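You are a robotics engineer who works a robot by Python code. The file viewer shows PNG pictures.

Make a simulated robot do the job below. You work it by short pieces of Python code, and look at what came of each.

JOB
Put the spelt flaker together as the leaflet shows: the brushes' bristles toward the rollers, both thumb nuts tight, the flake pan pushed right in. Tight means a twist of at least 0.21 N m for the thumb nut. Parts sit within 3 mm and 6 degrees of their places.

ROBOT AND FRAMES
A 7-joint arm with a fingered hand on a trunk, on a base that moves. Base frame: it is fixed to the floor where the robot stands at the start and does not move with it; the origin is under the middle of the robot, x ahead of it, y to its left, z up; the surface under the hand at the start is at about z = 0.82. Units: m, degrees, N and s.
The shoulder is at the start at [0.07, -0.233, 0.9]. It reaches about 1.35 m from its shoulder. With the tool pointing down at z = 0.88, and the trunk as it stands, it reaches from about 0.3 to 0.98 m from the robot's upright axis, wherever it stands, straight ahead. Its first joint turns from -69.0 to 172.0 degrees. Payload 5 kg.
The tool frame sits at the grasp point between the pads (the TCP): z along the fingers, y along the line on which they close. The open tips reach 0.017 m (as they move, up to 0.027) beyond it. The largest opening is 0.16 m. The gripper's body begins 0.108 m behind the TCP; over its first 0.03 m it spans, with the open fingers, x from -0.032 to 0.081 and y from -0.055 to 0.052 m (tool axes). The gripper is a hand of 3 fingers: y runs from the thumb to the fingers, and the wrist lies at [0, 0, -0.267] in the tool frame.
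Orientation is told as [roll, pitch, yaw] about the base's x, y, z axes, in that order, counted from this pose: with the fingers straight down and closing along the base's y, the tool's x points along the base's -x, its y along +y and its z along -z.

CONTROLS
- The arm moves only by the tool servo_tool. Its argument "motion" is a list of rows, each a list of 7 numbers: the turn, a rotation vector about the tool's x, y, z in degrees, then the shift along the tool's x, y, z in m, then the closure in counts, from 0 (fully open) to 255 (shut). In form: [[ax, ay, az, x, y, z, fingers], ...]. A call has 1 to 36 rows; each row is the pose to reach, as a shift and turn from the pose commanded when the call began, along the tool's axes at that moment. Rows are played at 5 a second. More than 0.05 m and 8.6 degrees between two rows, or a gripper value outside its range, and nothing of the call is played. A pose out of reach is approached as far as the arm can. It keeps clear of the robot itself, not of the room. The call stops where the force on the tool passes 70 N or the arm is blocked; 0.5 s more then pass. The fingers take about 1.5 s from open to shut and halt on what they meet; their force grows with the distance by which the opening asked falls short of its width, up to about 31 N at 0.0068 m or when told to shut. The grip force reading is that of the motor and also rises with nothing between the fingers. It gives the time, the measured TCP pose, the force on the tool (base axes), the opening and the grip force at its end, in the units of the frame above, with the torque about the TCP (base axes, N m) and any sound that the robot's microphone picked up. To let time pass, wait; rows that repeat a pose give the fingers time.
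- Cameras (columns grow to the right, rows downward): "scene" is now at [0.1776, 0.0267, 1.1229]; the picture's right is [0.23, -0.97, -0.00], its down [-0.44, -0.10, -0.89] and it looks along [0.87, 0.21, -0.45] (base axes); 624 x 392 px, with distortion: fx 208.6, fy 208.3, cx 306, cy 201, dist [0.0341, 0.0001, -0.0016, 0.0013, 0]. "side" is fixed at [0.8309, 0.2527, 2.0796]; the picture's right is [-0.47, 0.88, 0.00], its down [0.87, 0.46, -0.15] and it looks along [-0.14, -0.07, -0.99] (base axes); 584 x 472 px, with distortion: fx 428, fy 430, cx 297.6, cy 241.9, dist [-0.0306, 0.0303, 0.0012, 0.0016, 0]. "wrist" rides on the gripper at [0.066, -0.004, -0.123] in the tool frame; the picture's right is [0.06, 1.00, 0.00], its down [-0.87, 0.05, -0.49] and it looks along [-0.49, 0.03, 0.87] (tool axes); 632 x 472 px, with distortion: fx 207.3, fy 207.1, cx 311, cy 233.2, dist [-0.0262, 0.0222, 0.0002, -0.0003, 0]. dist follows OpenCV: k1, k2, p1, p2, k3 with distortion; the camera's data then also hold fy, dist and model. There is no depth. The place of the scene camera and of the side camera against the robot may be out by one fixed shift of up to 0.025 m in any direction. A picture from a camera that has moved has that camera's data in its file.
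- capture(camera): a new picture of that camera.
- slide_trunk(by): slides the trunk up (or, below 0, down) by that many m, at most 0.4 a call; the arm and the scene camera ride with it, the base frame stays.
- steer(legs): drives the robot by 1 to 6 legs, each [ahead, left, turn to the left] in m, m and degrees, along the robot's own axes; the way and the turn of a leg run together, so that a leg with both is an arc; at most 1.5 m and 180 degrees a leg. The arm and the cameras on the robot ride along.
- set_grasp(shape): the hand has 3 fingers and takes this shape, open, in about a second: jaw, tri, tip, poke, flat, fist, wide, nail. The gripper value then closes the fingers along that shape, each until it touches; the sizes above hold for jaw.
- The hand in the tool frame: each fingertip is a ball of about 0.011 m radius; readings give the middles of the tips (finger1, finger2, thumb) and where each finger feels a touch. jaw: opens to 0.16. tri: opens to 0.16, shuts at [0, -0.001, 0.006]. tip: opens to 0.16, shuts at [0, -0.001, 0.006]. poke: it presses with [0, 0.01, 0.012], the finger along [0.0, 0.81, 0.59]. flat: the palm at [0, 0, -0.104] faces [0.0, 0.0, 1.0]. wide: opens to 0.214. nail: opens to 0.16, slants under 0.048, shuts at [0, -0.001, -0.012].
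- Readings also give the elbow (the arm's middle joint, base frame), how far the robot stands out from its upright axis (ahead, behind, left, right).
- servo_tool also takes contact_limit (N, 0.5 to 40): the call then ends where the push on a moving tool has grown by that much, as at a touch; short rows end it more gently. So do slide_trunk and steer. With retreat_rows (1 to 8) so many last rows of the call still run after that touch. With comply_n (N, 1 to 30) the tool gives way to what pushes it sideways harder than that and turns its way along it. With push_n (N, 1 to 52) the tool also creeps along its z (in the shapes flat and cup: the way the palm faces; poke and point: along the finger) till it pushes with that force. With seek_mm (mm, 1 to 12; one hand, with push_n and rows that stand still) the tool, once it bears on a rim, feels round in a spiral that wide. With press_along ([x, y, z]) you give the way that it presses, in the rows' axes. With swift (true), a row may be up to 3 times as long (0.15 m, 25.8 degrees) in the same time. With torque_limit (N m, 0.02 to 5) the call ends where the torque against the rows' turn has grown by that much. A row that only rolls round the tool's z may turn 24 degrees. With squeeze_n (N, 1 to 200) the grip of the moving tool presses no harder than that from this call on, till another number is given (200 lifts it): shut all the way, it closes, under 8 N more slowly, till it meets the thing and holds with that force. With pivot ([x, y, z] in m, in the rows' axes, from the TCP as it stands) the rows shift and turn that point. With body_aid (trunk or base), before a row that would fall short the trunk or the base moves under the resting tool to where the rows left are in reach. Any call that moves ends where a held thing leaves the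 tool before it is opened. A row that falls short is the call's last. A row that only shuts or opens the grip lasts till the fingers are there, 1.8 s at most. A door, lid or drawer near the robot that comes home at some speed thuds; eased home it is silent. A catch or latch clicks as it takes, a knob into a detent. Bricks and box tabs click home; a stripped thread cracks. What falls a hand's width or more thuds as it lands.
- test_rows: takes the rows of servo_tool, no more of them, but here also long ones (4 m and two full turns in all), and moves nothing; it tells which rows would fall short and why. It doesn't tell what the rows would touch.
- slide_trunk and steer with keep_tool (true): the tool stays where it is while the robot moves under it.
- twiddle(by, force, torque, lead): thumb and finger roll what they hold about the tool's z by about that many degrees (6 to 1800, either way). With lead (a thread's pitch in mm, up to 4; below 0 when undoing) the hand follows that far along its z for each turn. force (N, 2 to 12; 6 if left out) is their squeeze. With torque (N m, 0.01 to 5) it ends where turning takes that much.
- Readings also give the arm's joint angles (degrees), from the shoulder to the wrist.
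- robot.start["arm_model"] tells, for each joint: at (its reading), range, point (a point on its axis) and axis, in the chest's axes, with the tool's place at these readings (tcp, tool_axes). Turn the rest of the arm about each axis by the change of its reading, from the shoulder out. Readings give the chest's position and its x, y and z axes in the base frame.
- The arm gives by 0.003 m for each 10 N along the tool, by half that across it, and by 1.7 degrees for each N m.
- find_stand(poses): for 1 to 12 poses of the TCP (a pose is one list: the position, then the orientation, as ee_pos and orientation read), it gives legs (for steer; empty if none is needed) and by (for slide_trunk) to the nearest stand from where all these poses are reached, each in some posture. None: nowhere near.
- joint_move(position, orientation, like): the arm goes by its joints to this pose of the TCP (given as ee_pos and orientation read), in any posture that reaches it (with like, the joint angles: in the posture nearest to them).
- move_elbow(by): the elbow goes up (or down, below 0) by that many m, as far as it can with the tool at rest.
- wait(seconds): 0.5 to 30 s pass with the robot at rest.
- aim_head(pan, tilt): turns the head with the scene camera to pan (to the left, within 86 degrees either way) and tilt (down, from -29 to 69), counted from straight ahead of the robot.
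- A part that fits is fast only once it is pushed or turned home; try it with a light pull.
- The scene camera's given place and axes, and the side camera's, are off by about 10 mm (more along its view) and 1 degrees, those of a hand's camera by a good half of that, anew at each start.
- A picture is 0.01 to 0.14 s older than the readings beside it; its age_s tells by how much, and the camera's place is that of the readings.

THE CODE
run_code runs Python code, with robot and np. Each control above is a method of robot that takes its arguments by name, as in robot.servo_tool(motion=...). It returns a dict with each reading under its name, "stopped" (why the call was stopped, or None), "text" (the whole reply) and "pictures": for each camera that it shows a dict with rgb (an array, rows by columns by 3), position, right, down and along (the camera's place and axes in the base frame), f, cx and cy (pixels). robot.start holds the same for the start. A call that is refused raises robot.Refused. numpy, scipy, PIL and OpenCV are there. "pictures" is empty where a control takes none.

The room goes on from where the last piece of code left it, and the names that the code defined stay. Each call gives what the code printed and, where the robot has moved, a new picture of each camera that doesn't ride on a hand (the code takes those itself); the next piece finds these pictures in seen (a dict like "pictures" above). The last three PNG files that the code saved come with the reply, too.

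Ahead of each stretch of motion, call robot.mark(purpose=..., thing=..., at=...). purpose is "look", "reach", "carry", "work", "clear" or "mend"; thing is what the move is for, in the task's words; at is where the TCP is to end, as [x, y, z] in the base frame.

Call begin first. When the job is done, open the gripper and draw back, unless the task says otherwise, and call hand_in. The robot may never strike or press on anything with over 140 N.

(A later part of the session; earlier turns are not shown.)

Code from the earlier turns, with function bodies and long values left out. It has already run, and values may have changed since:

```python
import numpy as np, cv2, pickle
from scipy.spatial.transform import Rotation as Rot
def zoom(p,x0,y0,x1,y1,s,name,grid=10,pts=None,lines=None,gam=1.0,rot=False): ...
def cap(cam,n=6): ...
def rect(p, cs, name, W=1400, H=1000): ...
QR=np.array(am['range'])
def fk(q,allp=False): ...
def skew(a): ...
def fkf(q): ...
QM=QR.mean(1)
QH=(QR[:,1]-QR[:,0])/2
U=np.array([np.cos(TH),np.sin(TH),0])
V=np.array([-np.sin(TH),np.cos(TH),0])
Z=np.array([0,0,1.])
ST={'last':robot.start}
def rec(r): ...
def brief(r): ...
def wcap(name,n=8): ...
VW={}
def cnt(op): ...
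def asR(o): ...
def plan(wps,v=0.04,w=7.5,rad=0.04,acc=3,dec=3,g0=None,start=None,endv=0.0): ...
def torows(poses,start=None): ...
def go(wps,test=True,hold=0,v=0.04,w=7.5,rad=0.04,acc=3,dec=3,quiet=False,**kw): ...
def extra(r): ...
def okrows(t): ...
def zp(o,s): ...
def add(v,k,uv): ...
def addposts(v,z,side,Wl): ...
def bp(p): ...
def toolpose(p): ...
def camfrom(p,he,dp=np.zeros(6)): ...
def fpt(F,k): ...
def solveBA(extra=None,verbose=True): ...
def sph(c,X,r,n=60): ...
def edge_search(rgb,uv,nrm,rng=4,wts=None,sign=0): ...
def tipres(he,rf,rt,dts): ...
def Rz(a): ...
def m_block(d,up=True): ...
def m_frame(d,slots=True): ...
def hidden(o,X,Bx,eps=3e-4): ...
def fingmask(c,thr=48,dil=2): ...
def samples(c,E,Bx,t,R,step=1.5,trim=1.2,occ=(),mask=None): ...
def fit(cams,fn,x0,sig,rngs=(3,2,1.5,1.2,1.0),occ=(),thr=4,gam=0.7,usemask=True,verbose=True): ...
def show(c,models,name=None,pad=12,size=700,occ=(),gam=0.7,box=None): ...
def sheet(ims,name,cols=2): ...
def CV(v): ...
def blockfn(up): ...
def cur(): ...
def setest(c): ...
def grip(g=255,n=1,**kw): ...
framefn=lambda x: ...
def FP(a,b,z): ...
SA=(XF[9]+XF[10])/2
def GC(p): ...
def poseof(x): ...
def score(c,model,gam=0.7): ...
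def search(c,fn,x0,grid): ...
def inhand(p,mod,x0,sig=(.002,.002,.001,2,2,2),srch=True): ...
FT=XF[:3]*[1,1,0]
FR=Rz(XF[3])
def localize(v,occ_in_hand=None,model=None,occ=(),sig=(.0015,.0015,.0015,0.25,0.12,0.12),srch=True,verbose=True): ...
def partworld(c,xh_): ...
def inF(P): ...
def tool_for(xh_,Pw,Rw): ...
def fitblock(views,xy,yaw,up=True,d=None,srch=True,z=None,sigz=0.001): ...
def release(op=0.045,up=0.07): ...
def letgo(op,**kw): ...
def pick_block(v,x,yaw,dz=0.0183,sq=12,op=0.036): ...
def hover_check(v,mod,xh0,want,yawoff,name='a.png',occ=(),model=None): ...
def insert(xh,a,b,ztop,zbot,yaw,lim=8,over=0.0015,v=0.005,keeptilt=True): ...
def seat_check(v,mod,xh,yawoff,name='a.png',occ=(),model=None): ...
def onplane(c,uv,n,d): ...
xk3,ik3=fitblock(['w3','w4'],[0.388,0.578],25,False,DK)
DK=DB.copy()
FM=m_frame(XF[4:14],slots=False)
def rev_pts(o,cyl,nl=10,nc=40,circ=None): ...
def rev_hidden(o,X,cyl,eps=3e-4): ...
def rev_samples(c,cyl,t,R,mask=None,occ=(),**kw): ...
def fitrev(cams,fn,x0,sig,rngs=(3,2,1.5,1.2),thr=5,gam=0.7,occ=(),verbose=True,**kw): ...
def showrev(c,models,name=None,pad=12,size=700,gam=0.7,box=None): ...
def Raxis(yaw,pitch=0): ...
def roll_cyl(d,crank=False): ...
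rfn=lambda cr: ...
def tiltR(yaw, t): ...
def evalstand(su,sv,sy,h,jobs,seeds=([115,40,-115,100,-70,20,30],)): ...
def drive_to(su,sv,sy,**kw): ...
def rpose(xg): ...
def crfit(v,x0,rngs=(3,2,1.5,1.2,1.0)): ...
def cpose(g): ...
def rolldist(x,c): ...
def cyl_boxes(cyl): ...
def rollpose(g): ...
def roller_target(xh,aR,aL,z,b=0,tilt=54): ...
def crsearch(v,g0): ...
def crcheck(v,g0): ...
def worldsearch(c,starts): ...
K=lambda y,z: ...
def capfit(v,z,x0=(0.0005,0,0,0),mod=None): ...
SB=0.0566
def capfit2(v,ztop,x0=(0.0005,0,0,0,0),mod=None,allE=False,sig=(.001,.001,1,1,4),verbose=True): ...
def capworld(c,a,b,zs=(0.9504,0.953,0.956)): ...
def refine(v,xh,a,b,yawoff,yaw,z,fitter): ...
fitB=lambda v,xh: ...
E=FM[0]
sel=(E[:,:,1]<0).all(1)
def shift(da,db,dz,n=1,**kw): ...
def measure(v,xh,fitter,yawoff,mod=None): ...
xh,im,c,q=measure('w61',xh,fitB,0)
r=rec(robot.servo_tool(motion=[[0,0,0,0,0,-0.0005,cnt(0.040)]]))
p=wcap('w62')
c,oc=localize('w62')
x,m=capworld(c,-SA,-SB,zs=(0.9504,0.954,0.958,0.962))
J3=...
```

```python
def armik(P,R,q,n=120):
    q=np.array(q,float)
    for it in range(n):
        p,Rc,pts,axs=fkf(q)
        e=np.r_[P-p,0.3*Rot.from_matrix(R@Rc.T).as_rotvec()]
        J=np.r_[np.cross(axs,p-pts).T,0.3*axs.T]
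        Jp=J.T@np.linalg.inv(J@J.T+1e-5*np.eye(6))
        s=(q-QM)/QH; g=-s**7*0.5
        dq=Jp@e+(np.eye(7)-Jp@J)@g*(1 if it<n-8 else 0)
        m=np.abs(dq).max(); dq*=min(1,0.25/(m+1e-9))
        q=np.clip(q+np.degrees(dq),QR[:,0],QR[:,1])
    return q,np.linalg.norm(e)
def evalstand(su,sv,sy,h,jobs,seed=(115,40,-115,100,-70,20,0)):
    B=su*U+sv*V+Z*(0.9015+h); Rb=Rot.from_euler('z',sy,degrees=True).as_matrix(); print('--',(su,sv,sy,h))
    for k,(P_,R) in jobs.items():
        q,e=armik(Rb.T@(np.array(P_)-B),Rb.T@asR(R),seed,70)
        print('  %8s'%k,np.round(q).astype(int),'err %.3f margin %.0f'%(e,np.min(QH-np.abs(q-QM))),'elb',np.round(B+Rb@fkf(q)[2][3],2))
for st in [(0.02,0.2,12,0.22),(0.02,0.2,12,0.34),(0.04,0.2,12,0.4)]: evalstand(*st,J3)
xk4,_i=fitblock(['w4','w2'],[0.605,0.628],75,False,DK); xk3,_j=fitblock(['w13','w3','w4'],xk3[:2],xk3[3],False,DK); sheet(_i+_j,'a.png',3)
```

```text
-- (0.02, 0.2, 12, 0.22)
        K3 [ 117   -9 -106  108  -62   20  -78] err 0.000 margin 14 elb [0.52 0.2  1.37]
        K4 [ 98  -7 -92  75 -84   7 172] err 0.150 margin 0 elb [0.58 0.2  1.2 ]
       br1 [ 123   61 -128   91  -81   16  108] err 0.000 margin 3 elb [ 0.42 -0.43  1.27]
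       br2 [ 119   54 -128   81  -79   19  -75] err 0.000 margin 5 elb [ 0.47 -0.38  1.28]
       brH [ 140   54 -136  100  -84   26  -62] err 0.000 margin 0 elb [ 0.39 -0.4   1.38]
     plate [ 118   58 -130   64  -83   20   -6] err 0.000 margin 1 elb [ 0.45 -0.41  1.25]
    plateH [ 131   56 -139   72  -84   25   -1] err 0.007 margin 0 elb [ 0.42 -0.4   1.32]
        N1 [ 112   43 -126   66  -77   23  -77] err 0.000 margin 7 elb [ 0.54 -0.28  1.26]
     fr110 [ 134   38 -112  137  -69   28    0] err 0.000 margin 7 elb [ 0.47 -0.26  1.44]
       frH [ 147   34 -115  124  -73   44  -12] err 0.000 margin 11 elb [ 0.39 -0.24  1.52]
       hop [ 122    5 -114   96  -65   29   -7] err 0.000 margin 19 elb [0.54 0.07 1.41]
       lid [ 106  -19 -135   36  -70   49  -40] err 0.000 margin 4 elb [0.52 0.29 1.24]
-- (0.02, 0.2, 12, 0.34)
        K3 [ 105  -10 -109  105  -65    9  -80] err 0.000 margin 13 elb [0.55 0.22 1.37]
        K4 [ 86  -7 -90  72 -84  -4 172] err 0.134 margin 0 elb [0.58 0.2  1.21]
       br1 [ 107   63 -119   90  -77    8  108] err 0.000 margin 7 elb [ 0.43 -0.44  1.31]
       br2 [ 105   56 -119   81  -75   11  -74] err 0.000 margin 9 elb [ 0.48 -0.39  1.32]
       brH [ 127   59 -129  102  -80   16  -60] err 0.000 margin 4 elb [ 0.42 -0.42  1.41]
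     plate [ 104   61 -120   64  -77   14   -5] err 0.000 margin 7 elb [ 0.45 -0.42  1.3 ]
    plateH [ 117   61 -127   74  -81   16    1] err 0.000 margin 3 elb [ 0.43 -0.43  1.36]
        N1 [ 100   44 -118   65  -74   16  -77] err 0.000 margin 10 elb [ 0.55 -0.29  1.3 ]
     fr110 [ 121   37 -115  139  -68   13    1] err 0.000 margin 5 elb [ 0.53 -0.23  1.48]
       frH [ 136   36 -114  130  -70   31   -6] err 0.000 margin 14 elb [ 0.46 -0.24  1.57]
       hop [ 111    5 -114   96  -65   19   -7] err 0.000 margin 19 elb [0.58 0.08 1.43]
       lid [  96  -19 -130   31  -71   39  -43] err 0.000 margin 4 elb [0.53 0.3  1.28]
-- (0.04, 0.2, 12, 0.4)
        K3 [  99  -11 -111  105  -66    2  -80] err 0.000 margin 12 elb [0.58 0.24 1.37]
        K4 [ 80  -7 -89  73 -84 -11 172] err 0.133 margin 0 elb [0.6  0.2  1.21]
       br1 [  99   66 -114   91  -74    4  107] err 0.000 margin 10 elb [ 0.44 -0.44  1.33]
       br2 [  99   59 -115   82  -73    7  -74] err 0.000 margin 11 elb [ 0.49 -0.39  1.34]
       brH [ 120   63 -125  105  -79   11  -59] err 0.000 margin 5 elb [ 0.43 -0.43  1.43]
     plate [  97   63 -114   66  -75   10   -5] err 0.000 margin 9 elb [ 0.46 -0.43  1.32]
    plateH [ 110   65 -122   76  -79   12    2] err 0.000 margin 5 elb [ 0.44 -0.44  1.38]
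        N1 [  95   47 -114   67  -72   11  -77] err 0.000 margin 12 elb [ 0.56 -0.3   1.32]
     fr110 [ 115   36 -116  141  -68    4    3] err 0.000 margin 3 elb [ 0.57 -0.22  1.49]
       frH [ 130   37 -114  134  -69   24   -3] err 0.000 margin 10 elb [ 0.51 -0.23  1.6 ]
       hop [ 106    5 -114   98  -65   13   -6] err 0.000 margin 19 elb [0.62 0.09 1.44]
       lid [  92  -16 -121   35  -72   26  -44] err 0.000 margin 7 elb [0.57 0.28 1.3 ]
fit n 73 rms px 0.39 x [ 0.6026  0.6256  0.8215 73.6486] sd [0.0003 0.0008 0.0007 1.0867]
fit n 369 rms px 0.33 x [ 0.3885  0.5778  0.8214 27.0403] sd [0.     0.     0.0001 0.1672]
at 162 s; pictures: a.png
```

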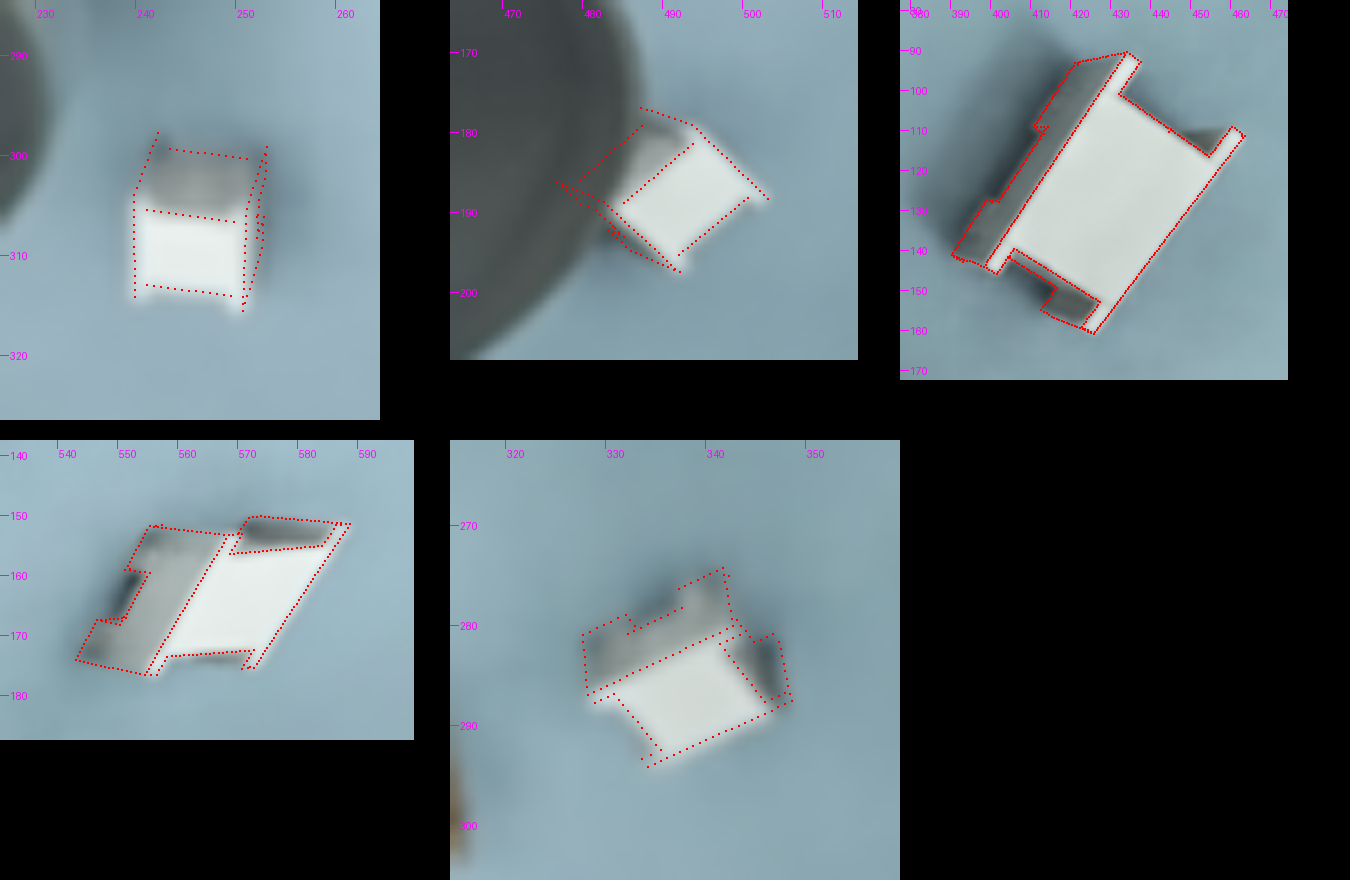

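```python
import inspect,types
names=[n for n,v in globals().items() if isinstance(v,types.FunctionType)]
print(names)
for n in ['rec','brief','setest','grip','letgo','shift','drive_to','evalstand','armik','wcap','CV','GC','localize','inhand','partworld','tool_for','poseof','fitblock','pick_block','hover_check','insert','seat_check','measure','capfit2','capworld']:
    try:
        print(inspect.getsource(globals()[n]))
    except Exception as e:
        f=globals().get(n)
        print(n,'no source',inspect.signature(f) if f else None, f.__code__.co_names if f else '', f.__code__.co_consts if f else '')
```

```text
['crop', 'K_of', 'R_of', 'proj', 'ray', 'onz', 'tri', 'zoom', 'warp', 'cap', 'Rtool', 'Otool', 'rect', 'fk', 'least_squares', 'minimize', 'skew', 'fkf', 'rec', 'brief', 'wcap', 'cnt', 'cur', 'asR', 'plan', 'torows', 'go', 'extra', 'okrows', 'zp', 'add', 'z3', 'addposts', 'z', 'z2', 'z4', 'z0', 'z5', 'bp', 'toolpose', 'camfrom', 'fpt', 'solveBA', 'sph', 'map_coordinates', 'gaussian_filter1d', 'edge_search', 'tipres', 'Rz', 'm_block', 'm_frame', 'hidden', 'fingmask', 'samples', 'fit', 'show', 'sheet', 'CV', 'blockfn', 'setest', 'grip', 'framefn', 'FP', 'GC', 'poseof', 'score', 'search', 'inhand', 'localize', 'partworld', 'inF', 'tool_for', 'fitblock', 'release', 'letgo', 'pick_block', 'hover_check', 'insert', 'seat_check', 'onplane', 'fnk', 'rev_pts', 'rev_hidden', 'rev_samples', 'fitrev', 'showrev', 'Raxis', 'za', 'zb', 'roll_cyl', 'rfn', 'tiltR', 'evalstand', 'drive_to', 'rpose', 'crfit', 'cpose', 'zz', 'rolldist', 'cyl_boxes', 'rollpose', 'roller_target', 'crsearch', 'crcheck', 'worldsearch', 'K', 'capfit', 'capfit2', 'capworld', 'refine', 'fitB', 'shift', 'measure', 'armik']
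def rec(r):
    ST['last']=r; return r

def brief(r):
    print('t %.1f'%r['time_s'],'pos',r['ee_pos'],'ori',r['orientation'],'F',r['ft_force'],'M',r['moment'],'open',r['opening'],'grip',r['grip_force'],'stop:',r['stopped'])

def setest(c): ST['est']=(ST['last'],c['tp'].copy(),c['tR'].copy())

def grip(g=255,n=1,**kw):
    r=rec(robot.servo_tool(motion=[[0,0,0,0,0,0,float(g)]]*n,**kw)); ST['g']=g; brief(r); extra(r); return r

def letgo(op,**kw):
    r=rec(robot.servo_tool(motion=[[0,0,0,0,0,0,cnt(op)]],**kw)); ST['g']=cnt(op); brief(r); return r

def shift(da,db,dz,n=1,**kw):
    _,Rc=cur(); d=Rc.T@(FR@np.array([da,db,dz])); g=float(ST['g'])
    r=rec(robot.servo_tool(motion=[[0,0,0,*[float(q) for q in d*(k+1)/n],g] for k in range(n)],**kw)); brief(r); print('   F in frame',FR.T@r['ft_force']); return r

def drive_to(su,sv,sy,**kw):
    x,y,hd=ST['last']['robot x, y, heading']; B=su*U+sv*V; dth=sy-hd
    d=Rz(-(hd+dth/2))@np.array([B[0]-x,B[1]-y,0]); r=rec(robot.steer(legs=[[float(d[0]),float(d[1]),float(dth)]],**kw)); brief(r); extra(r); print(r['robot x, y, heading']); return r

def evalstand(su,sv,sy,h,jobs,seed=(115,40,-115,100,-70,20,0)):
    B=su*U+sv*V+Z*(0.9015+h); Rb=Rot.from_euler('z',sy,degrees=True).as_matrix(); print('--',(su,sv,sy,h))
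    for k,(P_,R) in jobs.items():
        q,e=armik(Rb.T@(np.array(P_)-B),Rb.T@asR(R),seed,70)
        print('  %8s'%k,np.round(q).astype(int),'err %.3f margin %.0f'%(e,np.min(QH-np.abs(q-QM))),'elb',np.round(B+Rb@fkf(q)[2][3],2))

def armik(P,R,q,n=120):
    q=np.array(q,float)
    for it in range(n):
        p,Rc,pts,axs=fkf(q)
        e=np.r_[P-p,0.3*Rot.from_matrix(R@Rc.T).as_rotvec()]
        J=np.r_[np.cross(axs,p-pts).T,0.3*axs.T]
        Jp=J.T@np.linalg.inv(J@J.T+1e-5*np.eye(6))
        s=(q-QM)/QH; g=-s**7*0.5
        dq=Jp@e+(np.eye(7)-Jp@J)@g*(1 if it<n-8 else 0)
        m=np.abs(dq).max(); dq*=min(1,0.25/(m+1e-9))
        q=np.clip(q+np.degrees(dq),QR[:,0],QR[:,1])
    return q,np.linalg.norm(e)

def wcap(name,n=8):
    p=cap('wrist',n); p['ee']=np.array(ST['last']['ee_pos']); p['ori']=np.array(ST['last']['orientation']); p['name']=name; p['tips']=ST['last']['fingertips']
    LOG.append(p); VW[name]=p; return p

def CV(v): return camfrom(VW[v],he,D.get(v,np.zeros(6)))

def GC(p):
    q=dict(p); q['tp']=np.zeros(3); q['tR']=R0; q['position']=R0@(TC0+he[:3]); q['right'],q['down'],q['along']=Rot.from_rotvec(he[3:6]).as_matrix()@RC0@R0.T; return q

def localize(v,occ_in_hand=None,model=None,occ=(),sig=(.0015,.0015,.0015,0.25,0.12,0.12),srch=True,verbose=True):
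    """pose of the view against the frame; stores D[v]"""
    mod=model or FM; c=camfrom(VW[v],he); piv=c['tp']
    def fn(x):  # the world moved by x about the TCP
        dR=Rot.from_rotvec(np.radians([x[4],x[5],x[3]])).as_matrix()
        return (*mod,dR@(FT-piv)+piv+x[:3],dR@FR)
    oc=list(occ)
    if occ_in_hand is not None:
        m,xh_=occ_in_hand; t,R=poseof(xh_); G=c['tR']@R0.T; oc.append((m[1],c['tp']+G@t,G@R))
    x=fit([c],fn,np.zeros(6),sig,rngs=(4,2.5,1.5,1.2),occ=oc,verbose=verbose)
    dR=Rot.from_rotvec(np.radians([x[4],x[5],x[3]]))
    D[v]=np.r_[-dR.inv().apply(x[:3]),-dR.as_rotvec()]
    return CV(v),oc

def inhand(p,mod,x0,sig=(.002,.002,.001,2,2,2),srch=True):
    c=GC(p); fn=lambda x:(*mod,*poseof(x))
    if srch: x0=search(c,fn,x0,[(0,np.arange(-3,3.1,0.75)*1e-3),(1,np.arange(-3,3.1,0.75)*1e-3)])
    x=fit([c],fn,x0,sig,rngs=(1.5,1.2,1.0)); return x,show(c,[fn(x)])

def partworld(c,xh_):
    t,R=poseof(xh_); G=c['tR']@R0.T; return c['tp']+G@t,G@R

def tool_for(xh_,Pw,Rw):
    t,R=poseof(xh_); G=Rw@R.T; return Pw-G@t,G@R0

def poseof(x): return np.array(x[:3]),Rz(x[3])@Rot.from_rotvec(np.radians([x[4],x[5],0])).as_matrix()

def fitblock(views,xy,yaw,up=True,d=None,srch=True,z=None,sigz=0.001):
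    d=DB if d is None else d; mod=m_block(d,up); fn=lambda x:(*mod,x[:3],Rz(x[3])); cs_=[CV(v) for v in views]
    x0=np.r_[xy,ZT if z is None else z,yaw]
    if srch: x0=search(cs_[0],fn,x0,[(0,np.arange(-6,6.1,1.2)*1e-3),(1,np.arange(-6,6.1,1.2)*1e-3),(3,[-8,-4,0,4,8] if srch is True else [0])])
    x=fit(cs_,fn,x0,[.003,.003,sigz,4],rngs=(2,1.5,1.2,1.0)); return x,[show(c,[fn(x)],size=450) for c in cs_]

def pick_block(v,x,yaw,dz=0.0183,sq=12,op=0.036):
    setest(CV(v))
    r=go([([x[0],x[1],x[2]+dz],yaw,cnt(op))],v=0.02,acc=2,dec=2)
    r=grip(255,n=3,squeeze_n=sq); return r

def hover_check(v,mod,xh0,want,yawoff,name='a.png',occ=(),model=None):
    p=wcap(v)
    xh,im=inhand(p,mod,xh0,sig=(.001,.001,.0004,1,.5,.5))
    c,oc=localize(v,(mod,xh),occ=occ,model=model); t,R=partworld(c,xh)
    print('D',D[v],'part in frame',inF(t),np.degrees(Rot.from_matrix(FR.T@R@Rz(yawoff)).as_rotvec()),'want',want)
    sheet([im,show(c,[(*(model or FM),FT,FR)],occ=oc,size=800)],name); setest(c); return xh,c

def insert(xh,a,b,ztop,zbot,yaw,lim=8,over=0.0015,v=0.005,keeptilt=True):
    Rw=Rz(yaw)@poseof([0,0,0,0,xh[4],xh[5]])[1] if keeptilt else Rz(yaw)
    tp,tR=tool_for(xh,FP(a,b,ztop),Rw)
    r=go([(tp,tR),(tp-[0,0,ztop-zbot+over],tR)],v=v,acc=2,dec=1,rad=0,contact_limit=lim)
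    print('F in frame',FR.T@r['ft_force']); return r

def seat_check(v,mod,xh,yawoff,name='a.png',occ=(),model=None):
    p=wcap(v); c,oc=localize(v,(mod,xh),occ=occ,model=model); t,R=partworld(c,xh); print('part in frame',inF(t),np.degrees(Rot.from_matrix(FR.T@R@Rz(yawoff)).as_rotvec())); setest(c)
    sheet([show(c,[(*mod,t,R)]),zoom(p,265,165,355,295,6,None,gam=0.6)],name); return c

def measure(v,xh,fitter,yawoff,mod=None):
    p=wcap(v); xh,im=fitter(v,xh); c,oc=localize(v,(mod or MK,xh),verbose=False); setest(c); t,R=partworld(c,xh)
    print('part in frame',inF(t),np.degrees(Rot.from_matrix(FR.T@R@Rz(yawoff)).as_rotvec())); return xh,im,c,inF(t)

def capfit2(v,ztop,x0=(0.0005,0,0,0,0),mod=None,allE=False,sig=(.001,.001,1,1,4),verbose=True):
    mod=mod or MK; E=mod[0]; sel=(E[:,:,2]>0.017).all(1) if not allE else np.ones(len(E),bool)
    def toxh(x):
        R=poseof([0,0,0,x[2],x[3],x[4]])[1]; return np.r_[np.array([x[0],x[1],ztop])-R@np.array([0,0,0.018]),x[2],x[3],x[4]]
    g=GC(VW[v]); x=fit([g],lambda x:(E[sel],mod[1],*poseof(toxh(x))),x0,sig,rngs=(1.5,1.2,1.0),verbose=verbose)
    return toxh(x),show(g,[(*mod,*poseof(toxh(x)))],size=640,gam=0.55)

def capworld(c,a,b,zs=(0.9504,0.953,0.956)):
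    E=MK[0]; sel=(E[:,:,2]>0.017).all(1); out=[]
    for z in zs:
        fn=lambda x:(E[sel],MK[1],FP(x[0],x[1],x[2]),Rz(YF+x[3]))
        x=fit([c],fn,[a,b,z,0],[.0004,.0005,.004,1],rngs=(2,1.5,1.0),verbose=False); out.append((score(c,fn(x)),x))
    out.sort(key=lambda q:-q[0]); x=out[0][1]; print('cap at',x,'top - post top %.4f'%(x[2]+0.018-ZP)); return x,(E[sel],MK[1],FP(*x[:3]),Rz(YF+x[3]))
at 162 s; pictures: none, as the robot has not moved
```

```python
sc=cap('scene',4); sd=cap('side',4)
zoom(sc,0,0,624,392,2,'a.png',grid=50)
zoom(sd,100,60,500,420,3,'b.png',grid=20)
zoom(VW['w62'],0,0,632,472,2,'c.png',grid=50,gam=0.7)
print(ST['last']['text'])
print(xk3,xk4,DK)
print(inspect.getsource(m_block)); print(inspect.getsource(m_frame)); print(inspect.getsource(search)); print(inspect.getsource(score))
```

```text
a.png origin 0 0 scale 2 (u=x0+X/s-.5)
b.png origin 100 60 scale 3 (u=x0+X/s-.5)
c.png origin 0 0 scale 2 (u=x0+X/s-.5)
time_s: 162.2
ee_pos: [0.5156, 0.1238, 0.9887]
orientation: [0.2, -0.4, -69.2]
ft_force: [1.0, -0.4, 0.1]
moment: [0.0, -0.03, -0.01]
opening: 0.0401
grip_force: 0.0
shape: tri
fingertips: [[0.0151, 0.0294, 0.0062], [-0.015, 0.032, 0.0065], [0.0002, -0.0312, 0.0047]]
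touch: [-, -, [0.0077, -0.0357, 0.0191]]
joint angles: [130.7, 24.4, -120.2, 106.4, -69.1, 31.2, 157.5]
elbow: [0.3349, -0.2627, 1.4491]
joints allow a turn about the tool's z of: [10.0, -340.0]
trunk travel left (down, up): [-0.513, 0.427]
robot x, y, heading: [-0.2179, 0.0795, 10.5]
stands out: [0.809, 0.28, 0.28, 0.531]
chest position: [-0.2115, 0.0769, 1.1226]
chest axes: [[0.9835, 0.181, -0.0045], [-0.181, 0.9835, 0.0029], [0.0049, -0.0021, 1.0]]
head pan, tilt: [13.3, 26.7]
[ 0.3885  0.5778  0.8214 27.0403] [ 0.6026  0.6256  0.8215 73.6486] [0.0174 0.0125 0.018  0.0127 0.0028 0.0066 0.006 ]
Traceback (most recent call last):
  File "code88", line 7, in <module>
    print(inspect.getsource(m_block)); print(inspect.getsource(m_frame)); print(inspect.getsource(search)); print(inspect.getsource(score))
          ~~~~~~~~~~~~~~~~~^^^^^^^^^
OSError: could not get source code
at 162 s; pictures: a.png, b.png, c.png
```

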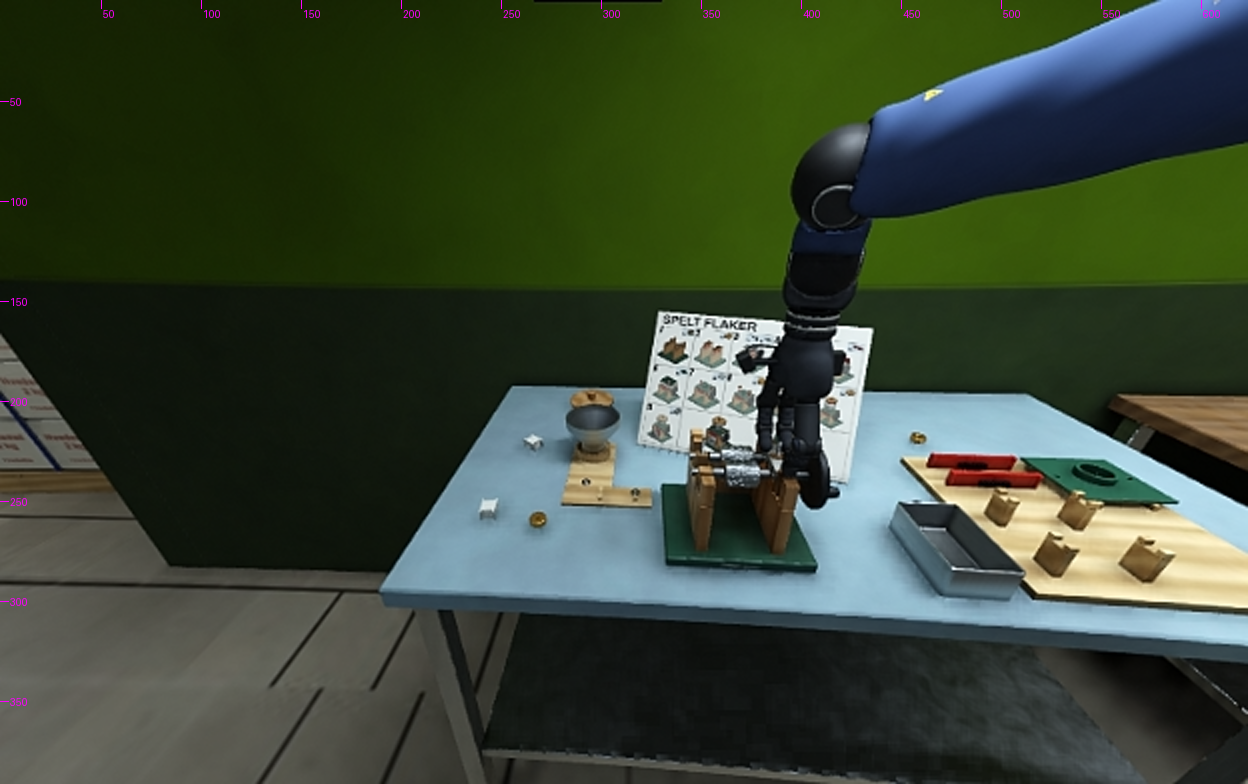

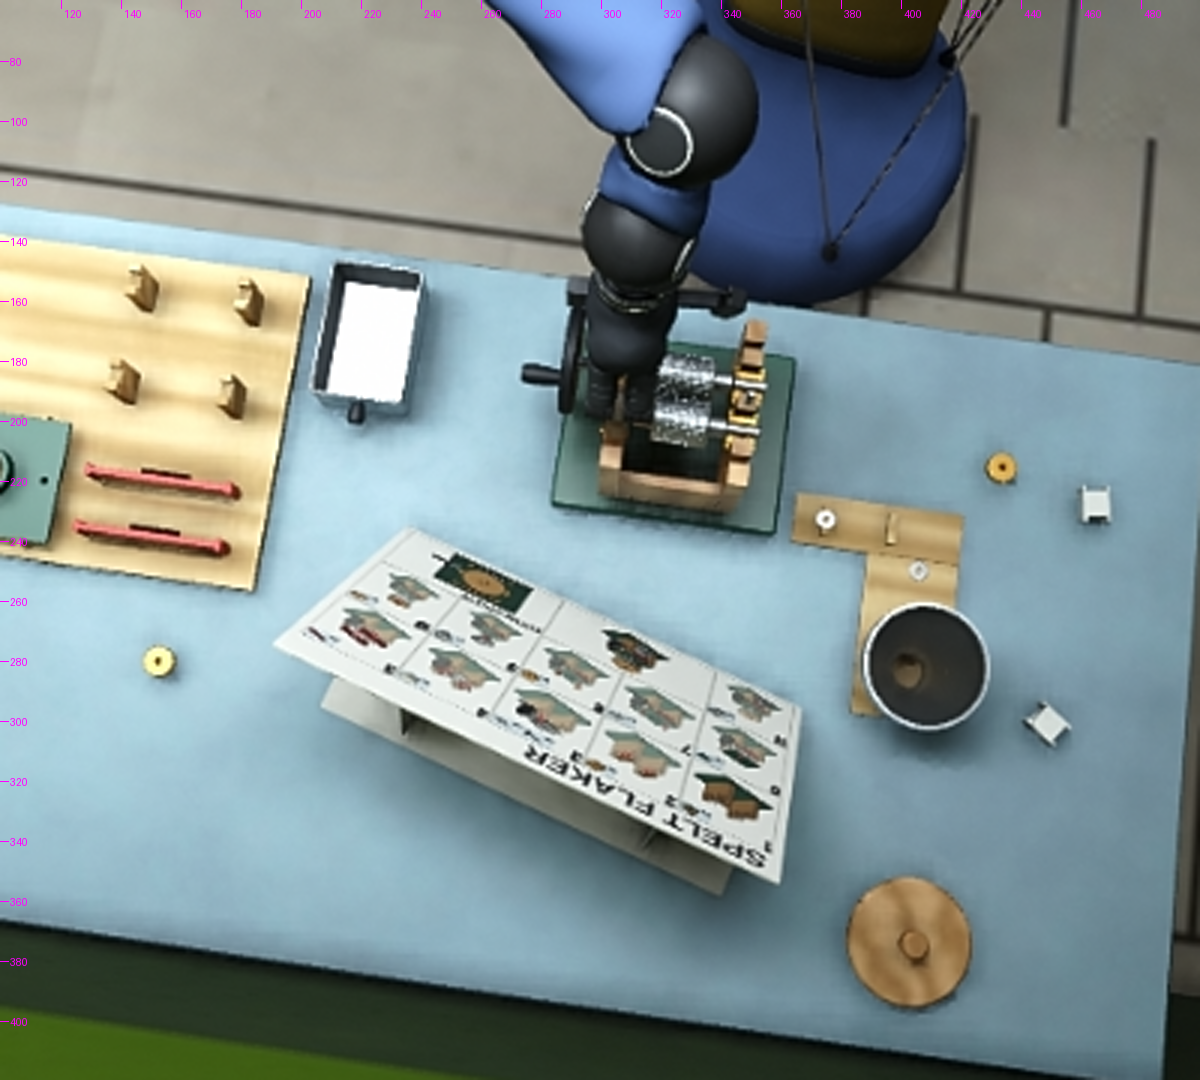

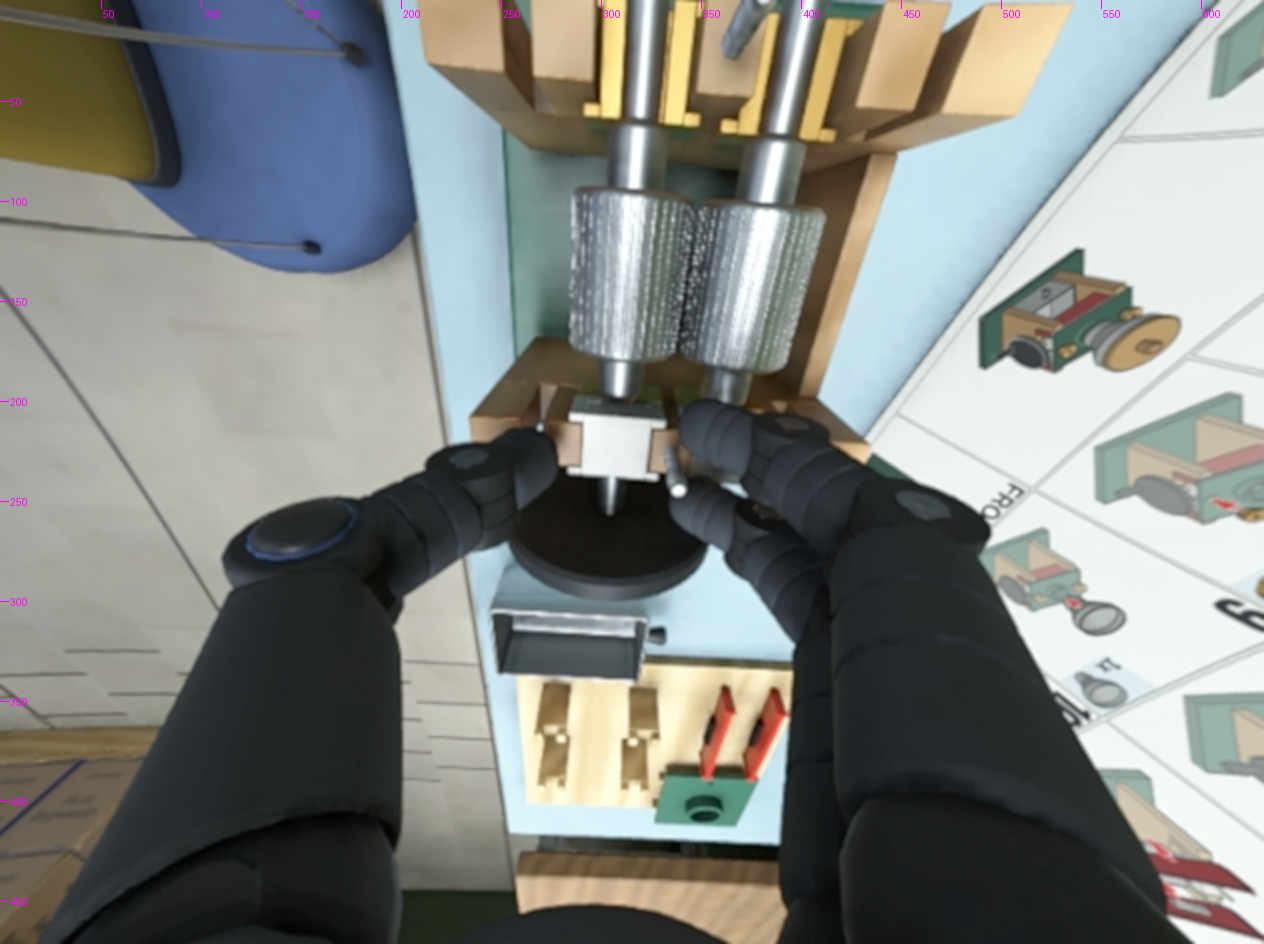

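```python
jobs={'K3':([0.3885,0.5778,0.842],207),'K4':([0.6026,0.6256,0.842],253.6),'K4b':([0.6026,0.6256,0.842],73.6),
'LF':(FP(-SA,SB,0.99),200),'LR':(FP(SA,SB,0.99),200),
'br1':([0.80,-0.24,0.86],110),'br1h':([0.80,-0.24,0.95],110),'br2':([0.855,-0.215,0.86],-70),'br2h':([0.855,-0.215,0.95],-70),
'brs':(FP(0.052,0,1.03),110),'brf':(FP(-0.052,0,1.03),110),'plate':([0.875,-0.39,0.86],20),'plateh':([0.875,-0.39,0.95],20),
'N1':([0.945,-0.15,0.835],20),'N1h':([0.945,-0.15,0.92],20),'N2':([0.398,0.484,0.835],20),'hop':([0.62,0.485,0.9],20),'lid':([0.85,0.595,0.85],20),'lidon':(FP(0,0,1.13),20)}
for st in [(0.03,0.2,12,0.36),(0.04,0.15,12,0.36),(0.04,0.15,15,0.32)]:
    evalstand(*st,jobs)
```

```text
-- (0.03, 0.2, 12, 0.36)
        K3 [ 103  -10 -110  106  -65    7  -80] err 0.000 margin 13 elb [0.57 0.23 1.38]
        K4 [ 84  -7 -90  74 -84  -6 172] err 0.146 margin 0 elb [0.59 0.2  1.21]
       K4b [ 100   -9 -113   79  -67   15   27] err 0.000 margin 14 elb [0.58 0.22 1.35]
        LF [ 120   30 -113  136  -66   13  -84] err 0.000 margin 8 elb [ 0.56 -0.16  1.51]
        LR [ 120   29 -114  130  -67   14  -89] err 0.000 margin 14 elb [ 0.56 -0.16  1.5 ]
       br1 [ 105   65 -118   91  -76    6  -73] err 0.000 margin 8 elb [ 0.44 -0.44  1.32]
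      br1h [ 117   64 -125   92  -80   12  -72] err 0.000 margin 4 elb [ 0.43 -0.44  1.37]
       br2 [ 103   58 -117   82  -75    9  106] err 0.000 margin 9 elb [ 0.48 -0.4   1.32]
      br2h [ 114   57 -124   84  -78   14  106] err 0.000 margin 6 elb [ 0.47 -0.39  1.38]
       brs [ 124   34 -116  127  -69   19   -8] err 0.000 margin 15 elb [ 0.53 -0.21  1.52]
       brf [ 126   38 -113  141  -68   18    3] err 0.000 margin 3 elb [ 0.52 -0.24  1.53]
     plate [ 102   62 -118   65  -77   12   -5] err 0.000 margin 7 elb [ 0.46 -0.42  1.31]
    plateh [ 113   61 -125   66  -81   16   -5] err 0.000 margin 3 elb [ 0.45 -0.42  1.36]
        N1 [  98   46 -117   66  -73   14   13] err 0.000 margin 11 elb [ 0.56 -0.3   1.31]
       N1h [ 107   45 -122   68  -76   18   14] err 0.000 margin 8 elb [ 0.55 -0.3   1.36]
        N2 [ 103   -2 -112  117  -64    2  109] err 0.000 margin 20 elb [0.6  0.15 1.38]
       hop [ 107    5 -114   97  -65   15   83] err 0.000 margin 19 elb [0.61 0.09 1.42]
       lid [  95  -17 -125   34  -72   32   46] err 0.000 margin 6 elb [0.55 0.29 1.29]
     lidon [ 135   36 -114  132  -70   30   85] err 0.000 margin 12 elb [ 0.47 -0.24  1.59]
-- (0.04, 0.15, 12, 0.36)
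        K3 [ 102  -15 -108  102  -66    8  -79] err 0.000 margin 8 elb [0.57 0.23 1.37]
        K4 [ 84 -12 -89  70 -84  -7 172] err 0.151 margin 0 elb [0.6  0.2  1.21]
       K4b [ 100  -14 -112   75  -68   15   29] err 0.000 margin 9 elb [0.58 0.22 1.34]
        LF [ 120   24 -111  135  -65   13  -78] err 0.000 margin 9 elb [ 0.59 -0.15  1.52]
        LR [ 119   23 -112  130  -65   14  -83] err 0.000 margin 14 elb [ 0.6  -0.15  1.51]
       br1 [ 105   64 -118   97  -76    5  -66] err 0.000 margin 8 elb [ 0.46 -0.48  1.32]
      br1h [ 118   63 -125   98  -79   11  -66] err 0.000 margin 5 elb [ 0.45 -0.48  1.38]
       br2 [ 104   58 -117   89  -75    8  112] err 0.000 margin 9 elb [ 0.51 -0.44  1.33]
      br2h [ 115   57 -124   90  -78   13  113] err 0.000 margin 6 elb [ 0.5  -0.44  1.39]
       brs [ 123   29 -114  128  -67   19   -2] err 0.000 margin 16 elb [ 0.57 -0.21  1.53]
       brf [ 125   32 -111  141  -66   18   10] err 0.000 margin 3 elb [ 0.56 -0.23  1.54]
     plate [ 103   64 -118   75  -77   10    2] err 0.000 margin 7 elb [ 0.47 -0.48  1.31]
    plateh [ 115   63 -125   76  -81   14    2] err 0.000 margin 3 elb [ 0.46 -0.48  1.37]
        N1 [  99   46 -117   73  -72   12   20] err 0.000 margin 12 elb [ 0.58 -0.34  1.31]
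       N1h [ 108   46 -122   75  -75   17   21] err 0.000 margin 9 elb [ 0.57 -0.34  1.37]
        N2 [ 103   -7 -110  113  -65    3  111] err 0.000 margin 16 elb [0.61 0.16 1.37]
       hop [ 107    0 -113   95  -65   16   86] err 0.000 margin 19 elb [0.62 0.08 1.42]
       lid [  95  -22 -129   31  -70   37   50] err 0.000 margin 1 elb [0.55 0.28 1.28]
     lidon [ 134   32 -111  132  -68   30   92] err 0.000 margin 12 elb [ 0.51 -0.24  1.6 ]
-- (0.04, 0.15, 15, 0.32)
        K3 [ 107  -12 -108  105  -65   11  -76] err 0.000 margin 11 elb [0.57 0.23 1.37]
        K4 [ 108  -12 -118   80  -61   22 -145] err 0.000 margin 11 elb [0.58 0.23 1.37]
       K4b [ 104  -10 -113   79  -67   18   32] err 0.000 margin 13 elb [0.59 0.22 1.34]
        LF [ 124   28 -111  137  -65   18  -77] err 0.000 margin 7 elb [ 0.59 -0.16  1.5 ]
        LR [ 124   27 -112  132  -66   19  -82] err 0.000 margin 12 elb [ 0.59 -0.16  1.5 ]
       br1 [ 112   69 -121   99  -79    6  -66] err 0.000 margin 5 elb [ 0.46 -0.49  1.3 ]
      br1h [ 126   67 -128  100  -83   13  -66] err 0.000 margin 1 elb [ 0.45 -0.48  1.35]
       br2 [ 110   62 -120   91  -77    9  112] err 0.000 margin 7 elb [ 0.5  -0.44  1.31]
      br2h [ 122   61 -127   92  -81   15  112] err 0.000 margin 3 elb [ 0.49 -0.44  1.36]
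       brs [ 128   33 -114  129  -68   23   -2] err 0.000 margin 15 elb [ 0.56 -0.21  1.51]
       brf [ 130   35 -110  142  -67   23   11] err 0.000 margin 2 elb [ 0.55 -0.24  1.52]
     plate [ 110   69 -121   77  -80   10    2] err 0.000 margin 4 elb [ 0.46 -0.49  1.29]
    plateh [ 123   67 -130   77  -84   14    2] err 0.002 margin 0 elb [ 0.46 -0.48  1.34]
        N1 [ 104   51 -119   77  -74   13   21] err 0.000 margin 10 elb [ 0.58 -0.35  1.3 ]
       N1h [ 113   49 -124   78  -77   18   21] err 0.000 margin 7 elb [ 0.57 -0.35  1.36]
        N2 [ 107   -4 -110  116  -64    7  114] err 0.000 margin 19 elb [0.61 0.16 1.38]
       hop [ 111    4 -114   97  -65   18   88] err 0.000 margin 19 elb [0.62 0.08 1.41]
       lid [  98  -15 -124   38  -72   33   52] err 0.000 margin 8 elb [0.58 0.26 1.28]
     lidon [ 139   35 -111  132  -69   35   91] err 0.000 margin 12 elb [ 0.5  -0.25  1.58]
at 162 s; pictures: none, as the robot has not moved
```

```python
evalstand(-0.18,0.15,10.5,0.22,{'K3':([0.3885,0.5778,0.842],207),'K3h':([0.3885,0.5778,0.9],207),'mid':([0.42,0.45,1.05],150),'LF':(FP(-SA,SB,0.99),200),'LR':(FP(SA,SB,0.99),200)})
print(QR)
p0,_=cur()
wps=[(p0+[0,0,0.03],-69.2),(p0+[0,0,0.075],-60),([0.48,0.25,1.07],10),([0.44,0.38,1.05],80),([0.40,0.52,0.98],150),([0.3885,0.5778,0.92],200),([0.3885,0.5778,0.875],207,cnt(0.036))]
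poses=plan(wps,v=0.04,w=8.2,rad=0.05)
print(len(poses))
t=robot.test_rows(motion=torows(poses[::2][:35]+[poses[-1]])); print(t['text'])
```

```text
-- (-0.18, 0.15, 10.5, 0.22)
        K3 [ 113  -18 -112   73  -67   29 -103] err 0.000 margin 5 elb [0.33 0.16 1.32]
       K3h [ 119  -18 -113   73  -67   35 -103] err 0.000 margin 5 elb [0.31 0.16 1.36]
       mid [ 132   -5 -114   85  -65   44  -48] err 0.000 margin 18 elb [0.29 0.03 1.48]
        LF [ 129   16 -117  103  -67   33 -105] err 0.000 margin 17 elb [ 0.34 -0.17  1.45]
        LR [ 128   14 -119   96  -67   34 -109] err 0.000 margin 17 elb [ 0.35 -0.15  1.45]
[[ -66.  170.]
 [ -23.  147.]
 [-147.  147.]
 [   2.  144.]
 [ -84.   84.]
 [-115.  115.]
 [-172.  172.]]
37
would fall short: row 13, 14, 15, 16, 17, 18, 19, 20 (row 13: joint 5, 7 at its end (1 is at the shoulder); short by 0.019 m and 165.0 degrees; another posture of the arm reaches the last pose; with body_aid the robot looks for a place from which the rows are in reach)
fingertips at the last pose, as now bent (base frame): [[0.414, 0.558, 0.872], [0.388, 0.543, 0.871], [0.373, 0.605, 0.873]]
at 162 s; pictures: scene, side
```

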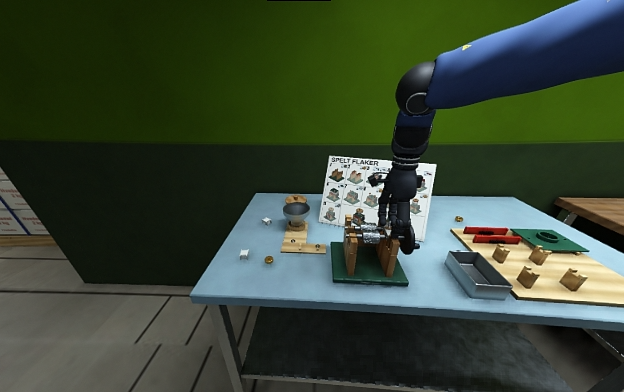

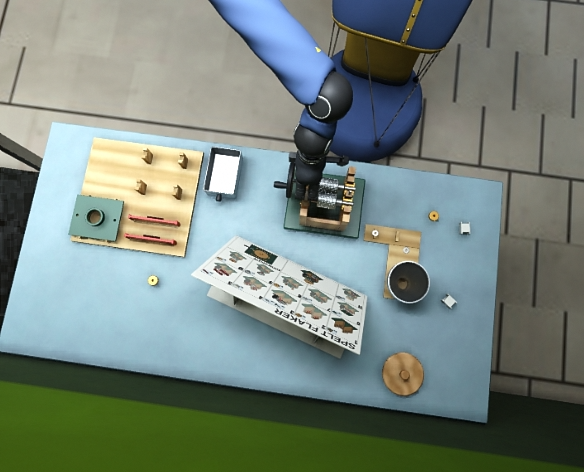

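```python
def torows(poses,start=None):
    p0,Rc=start if start is not None else cur(); out=[]; prev=np.zeros(3)
    for p,R,g in poses:
        rv=np.degrees(Rot.from_matrix(Rc.T@R).as_rotvec()); a=np.linalg.norm(rv)
        if a>1e-6:
            alt=rv/a*(a-360)
            if np.linalg.norm(alt-prev)<np.linalg.norm(rv-prev): rv=alt
        prev=rv; out.append([float(x) for x in np.r_[rv,Rc.T@(p-p0),np.clip(g,0,255)]])
    return out
p0,_=cur()
robot.mark(purpose='clear',thing='right front cap',at=[float(p0[0]),float(p0[1]),float(p0[2]+0.06)])
robot.mark(purpose='reach',thing='third white cap',at=[0.3885,0.5778,0.842])
wps=[(p0+[0,0,0.03],-69.2),(p0+[0,0,0.075],-66),([0.45,0.34,1.05],-20),([0.3885,0.5778,0.93],22),([0.3885,0.5778,0.868],27,cnt(0.036))]
r=go(wps,v=0.04,w=7.5,rad=0.05)
p=wcap('w63')
x3,ims=fitblock(['w63'],xk3[:2],xk3[3],False,DK); sheet(ims,'a.png')
zoom(p,0,0,632,472,2,'b.png',grid=50,gam=0.7)
```

```text
t 167.2 pos [0.3891, 0.5782, 0.8719] ori [0.0, 0.1, 27.2] F [0.2, 0.2, -0.4] M [0.01, 0.01, 0.02] open 0.0371 grip 0.1 stop: None
    fingertips: [[0.0149, 0.0291, 0.0063], [-0.0147, 0.0294, 0.0056], [-0.0002, -0.0296, 0.005]]
    joint angles: [122.2, -20.2, -119.3, 76.9, -55.4, 37.9, 84.4]
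    joints allow a turn about the tool's z of: [100.0, -20.0]
fit n 126 rms px 0.26 x [ 0.389   0.58    0.8217 26.9371] sd [0.0002 0.0001 0.0005 0.27  ]
b.png origin 0 0 scale 2 (u=x0+X/s-.5)
at 167 s; pictures: scene, side, a.png, b.png
```

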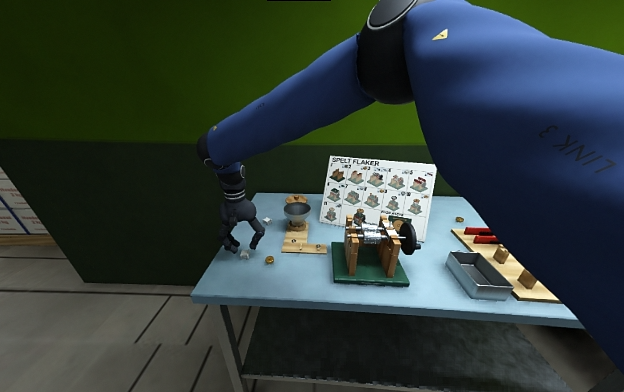

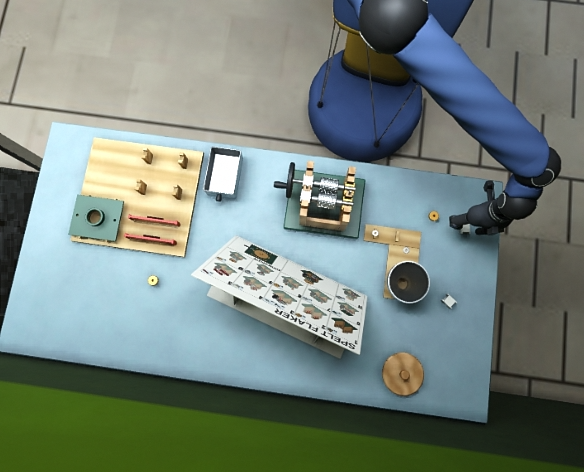

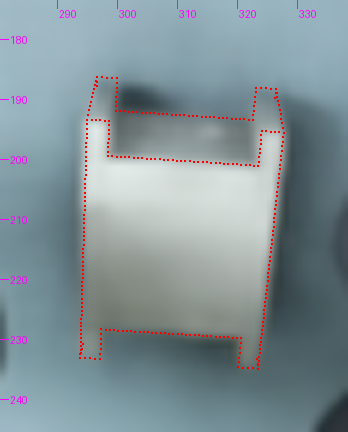

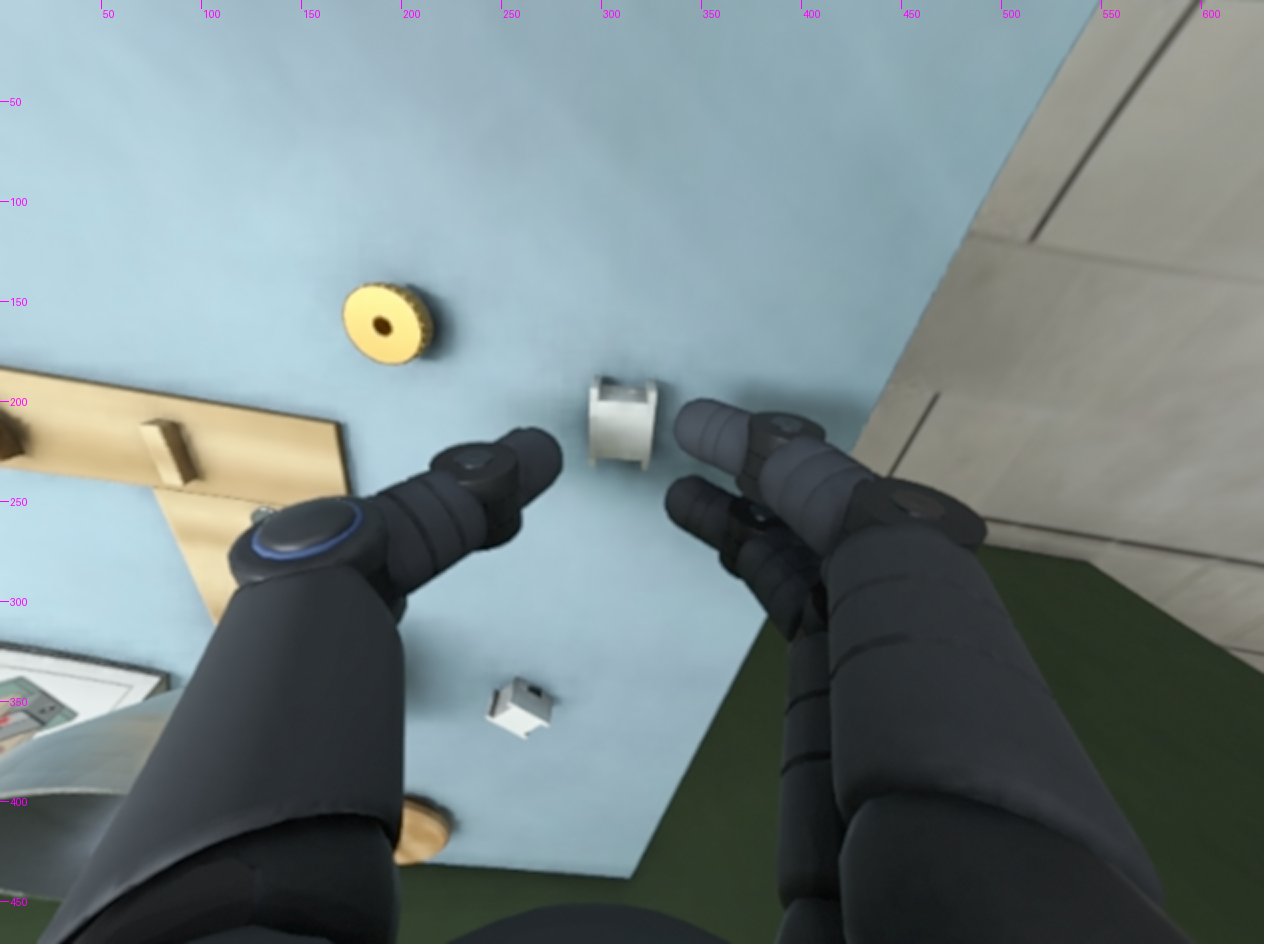

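```python
r=pick_block('w63',x3,x3[3],dz=0.0203,sq=10,op=0.036)
p=wcap('w64')
xh3,im=capfit2('w64',-0.0018)
print(xh3); im.save('a.png')
```

```text
t 168.3 pos [0.3852, 0.5788, 0.8409] ori [0.1, 0.1, 27.1] F [-0.1, -0.3, 0.2] M [-0.03, -0.01, -0.01] open 0.0371 grip 0.1 stop: None
    fingertips: [[0.0149, 0.0291, 0.0063], [-0.0147, 0.0294, 0.0056], [-0.0002, -0.0296, 0.005]]
    joint angles: [118.3, -19.9, -117.7, 76.7, -58.2, 33.9, 83.1]
    joints allow a turn about the tool's z of: [100.0, -40.0]
t 169.7 pos [0.3852, 0.5787, 0.841] ori [0.1, 0.1, 27.2] F [0.4, 0.1, 0.6] M [-0.01, -0.01, 0.0] open 0.022 grip 10.1 stop: None
    mean force: [0.01, -0.08, -0.02]
    fingertips: [[0.0148, 0.0215, 0.006], [-0.0145, 0.0202, 0.0061], [0.0003, -0.0219, 0.0048]]
    touch: [[0.0148, 0.0134, 0.006], [-0.0153, 0.0123, 0.0062], [-0.0003, -0.0124, 0.0047]]
    joint angles: [118.3, -19.9, -117.8, 76.7, -58.2, 34.0, 83.1]
    joints allow a turn about the tool's z of: [100.0, -40.0]
fit n 58 rms px 0.34 x [  0.0006   0.0001  -0.1636  -0.1184 -12.3138] sd [0.0001 0.0001 0.3849 0.9601 1.3711]
[  0.0044   0.0001  -0.0194  -0.1636  -0.1184 -12.3138]
at 170 s; pictures: scene, side, a.png
```

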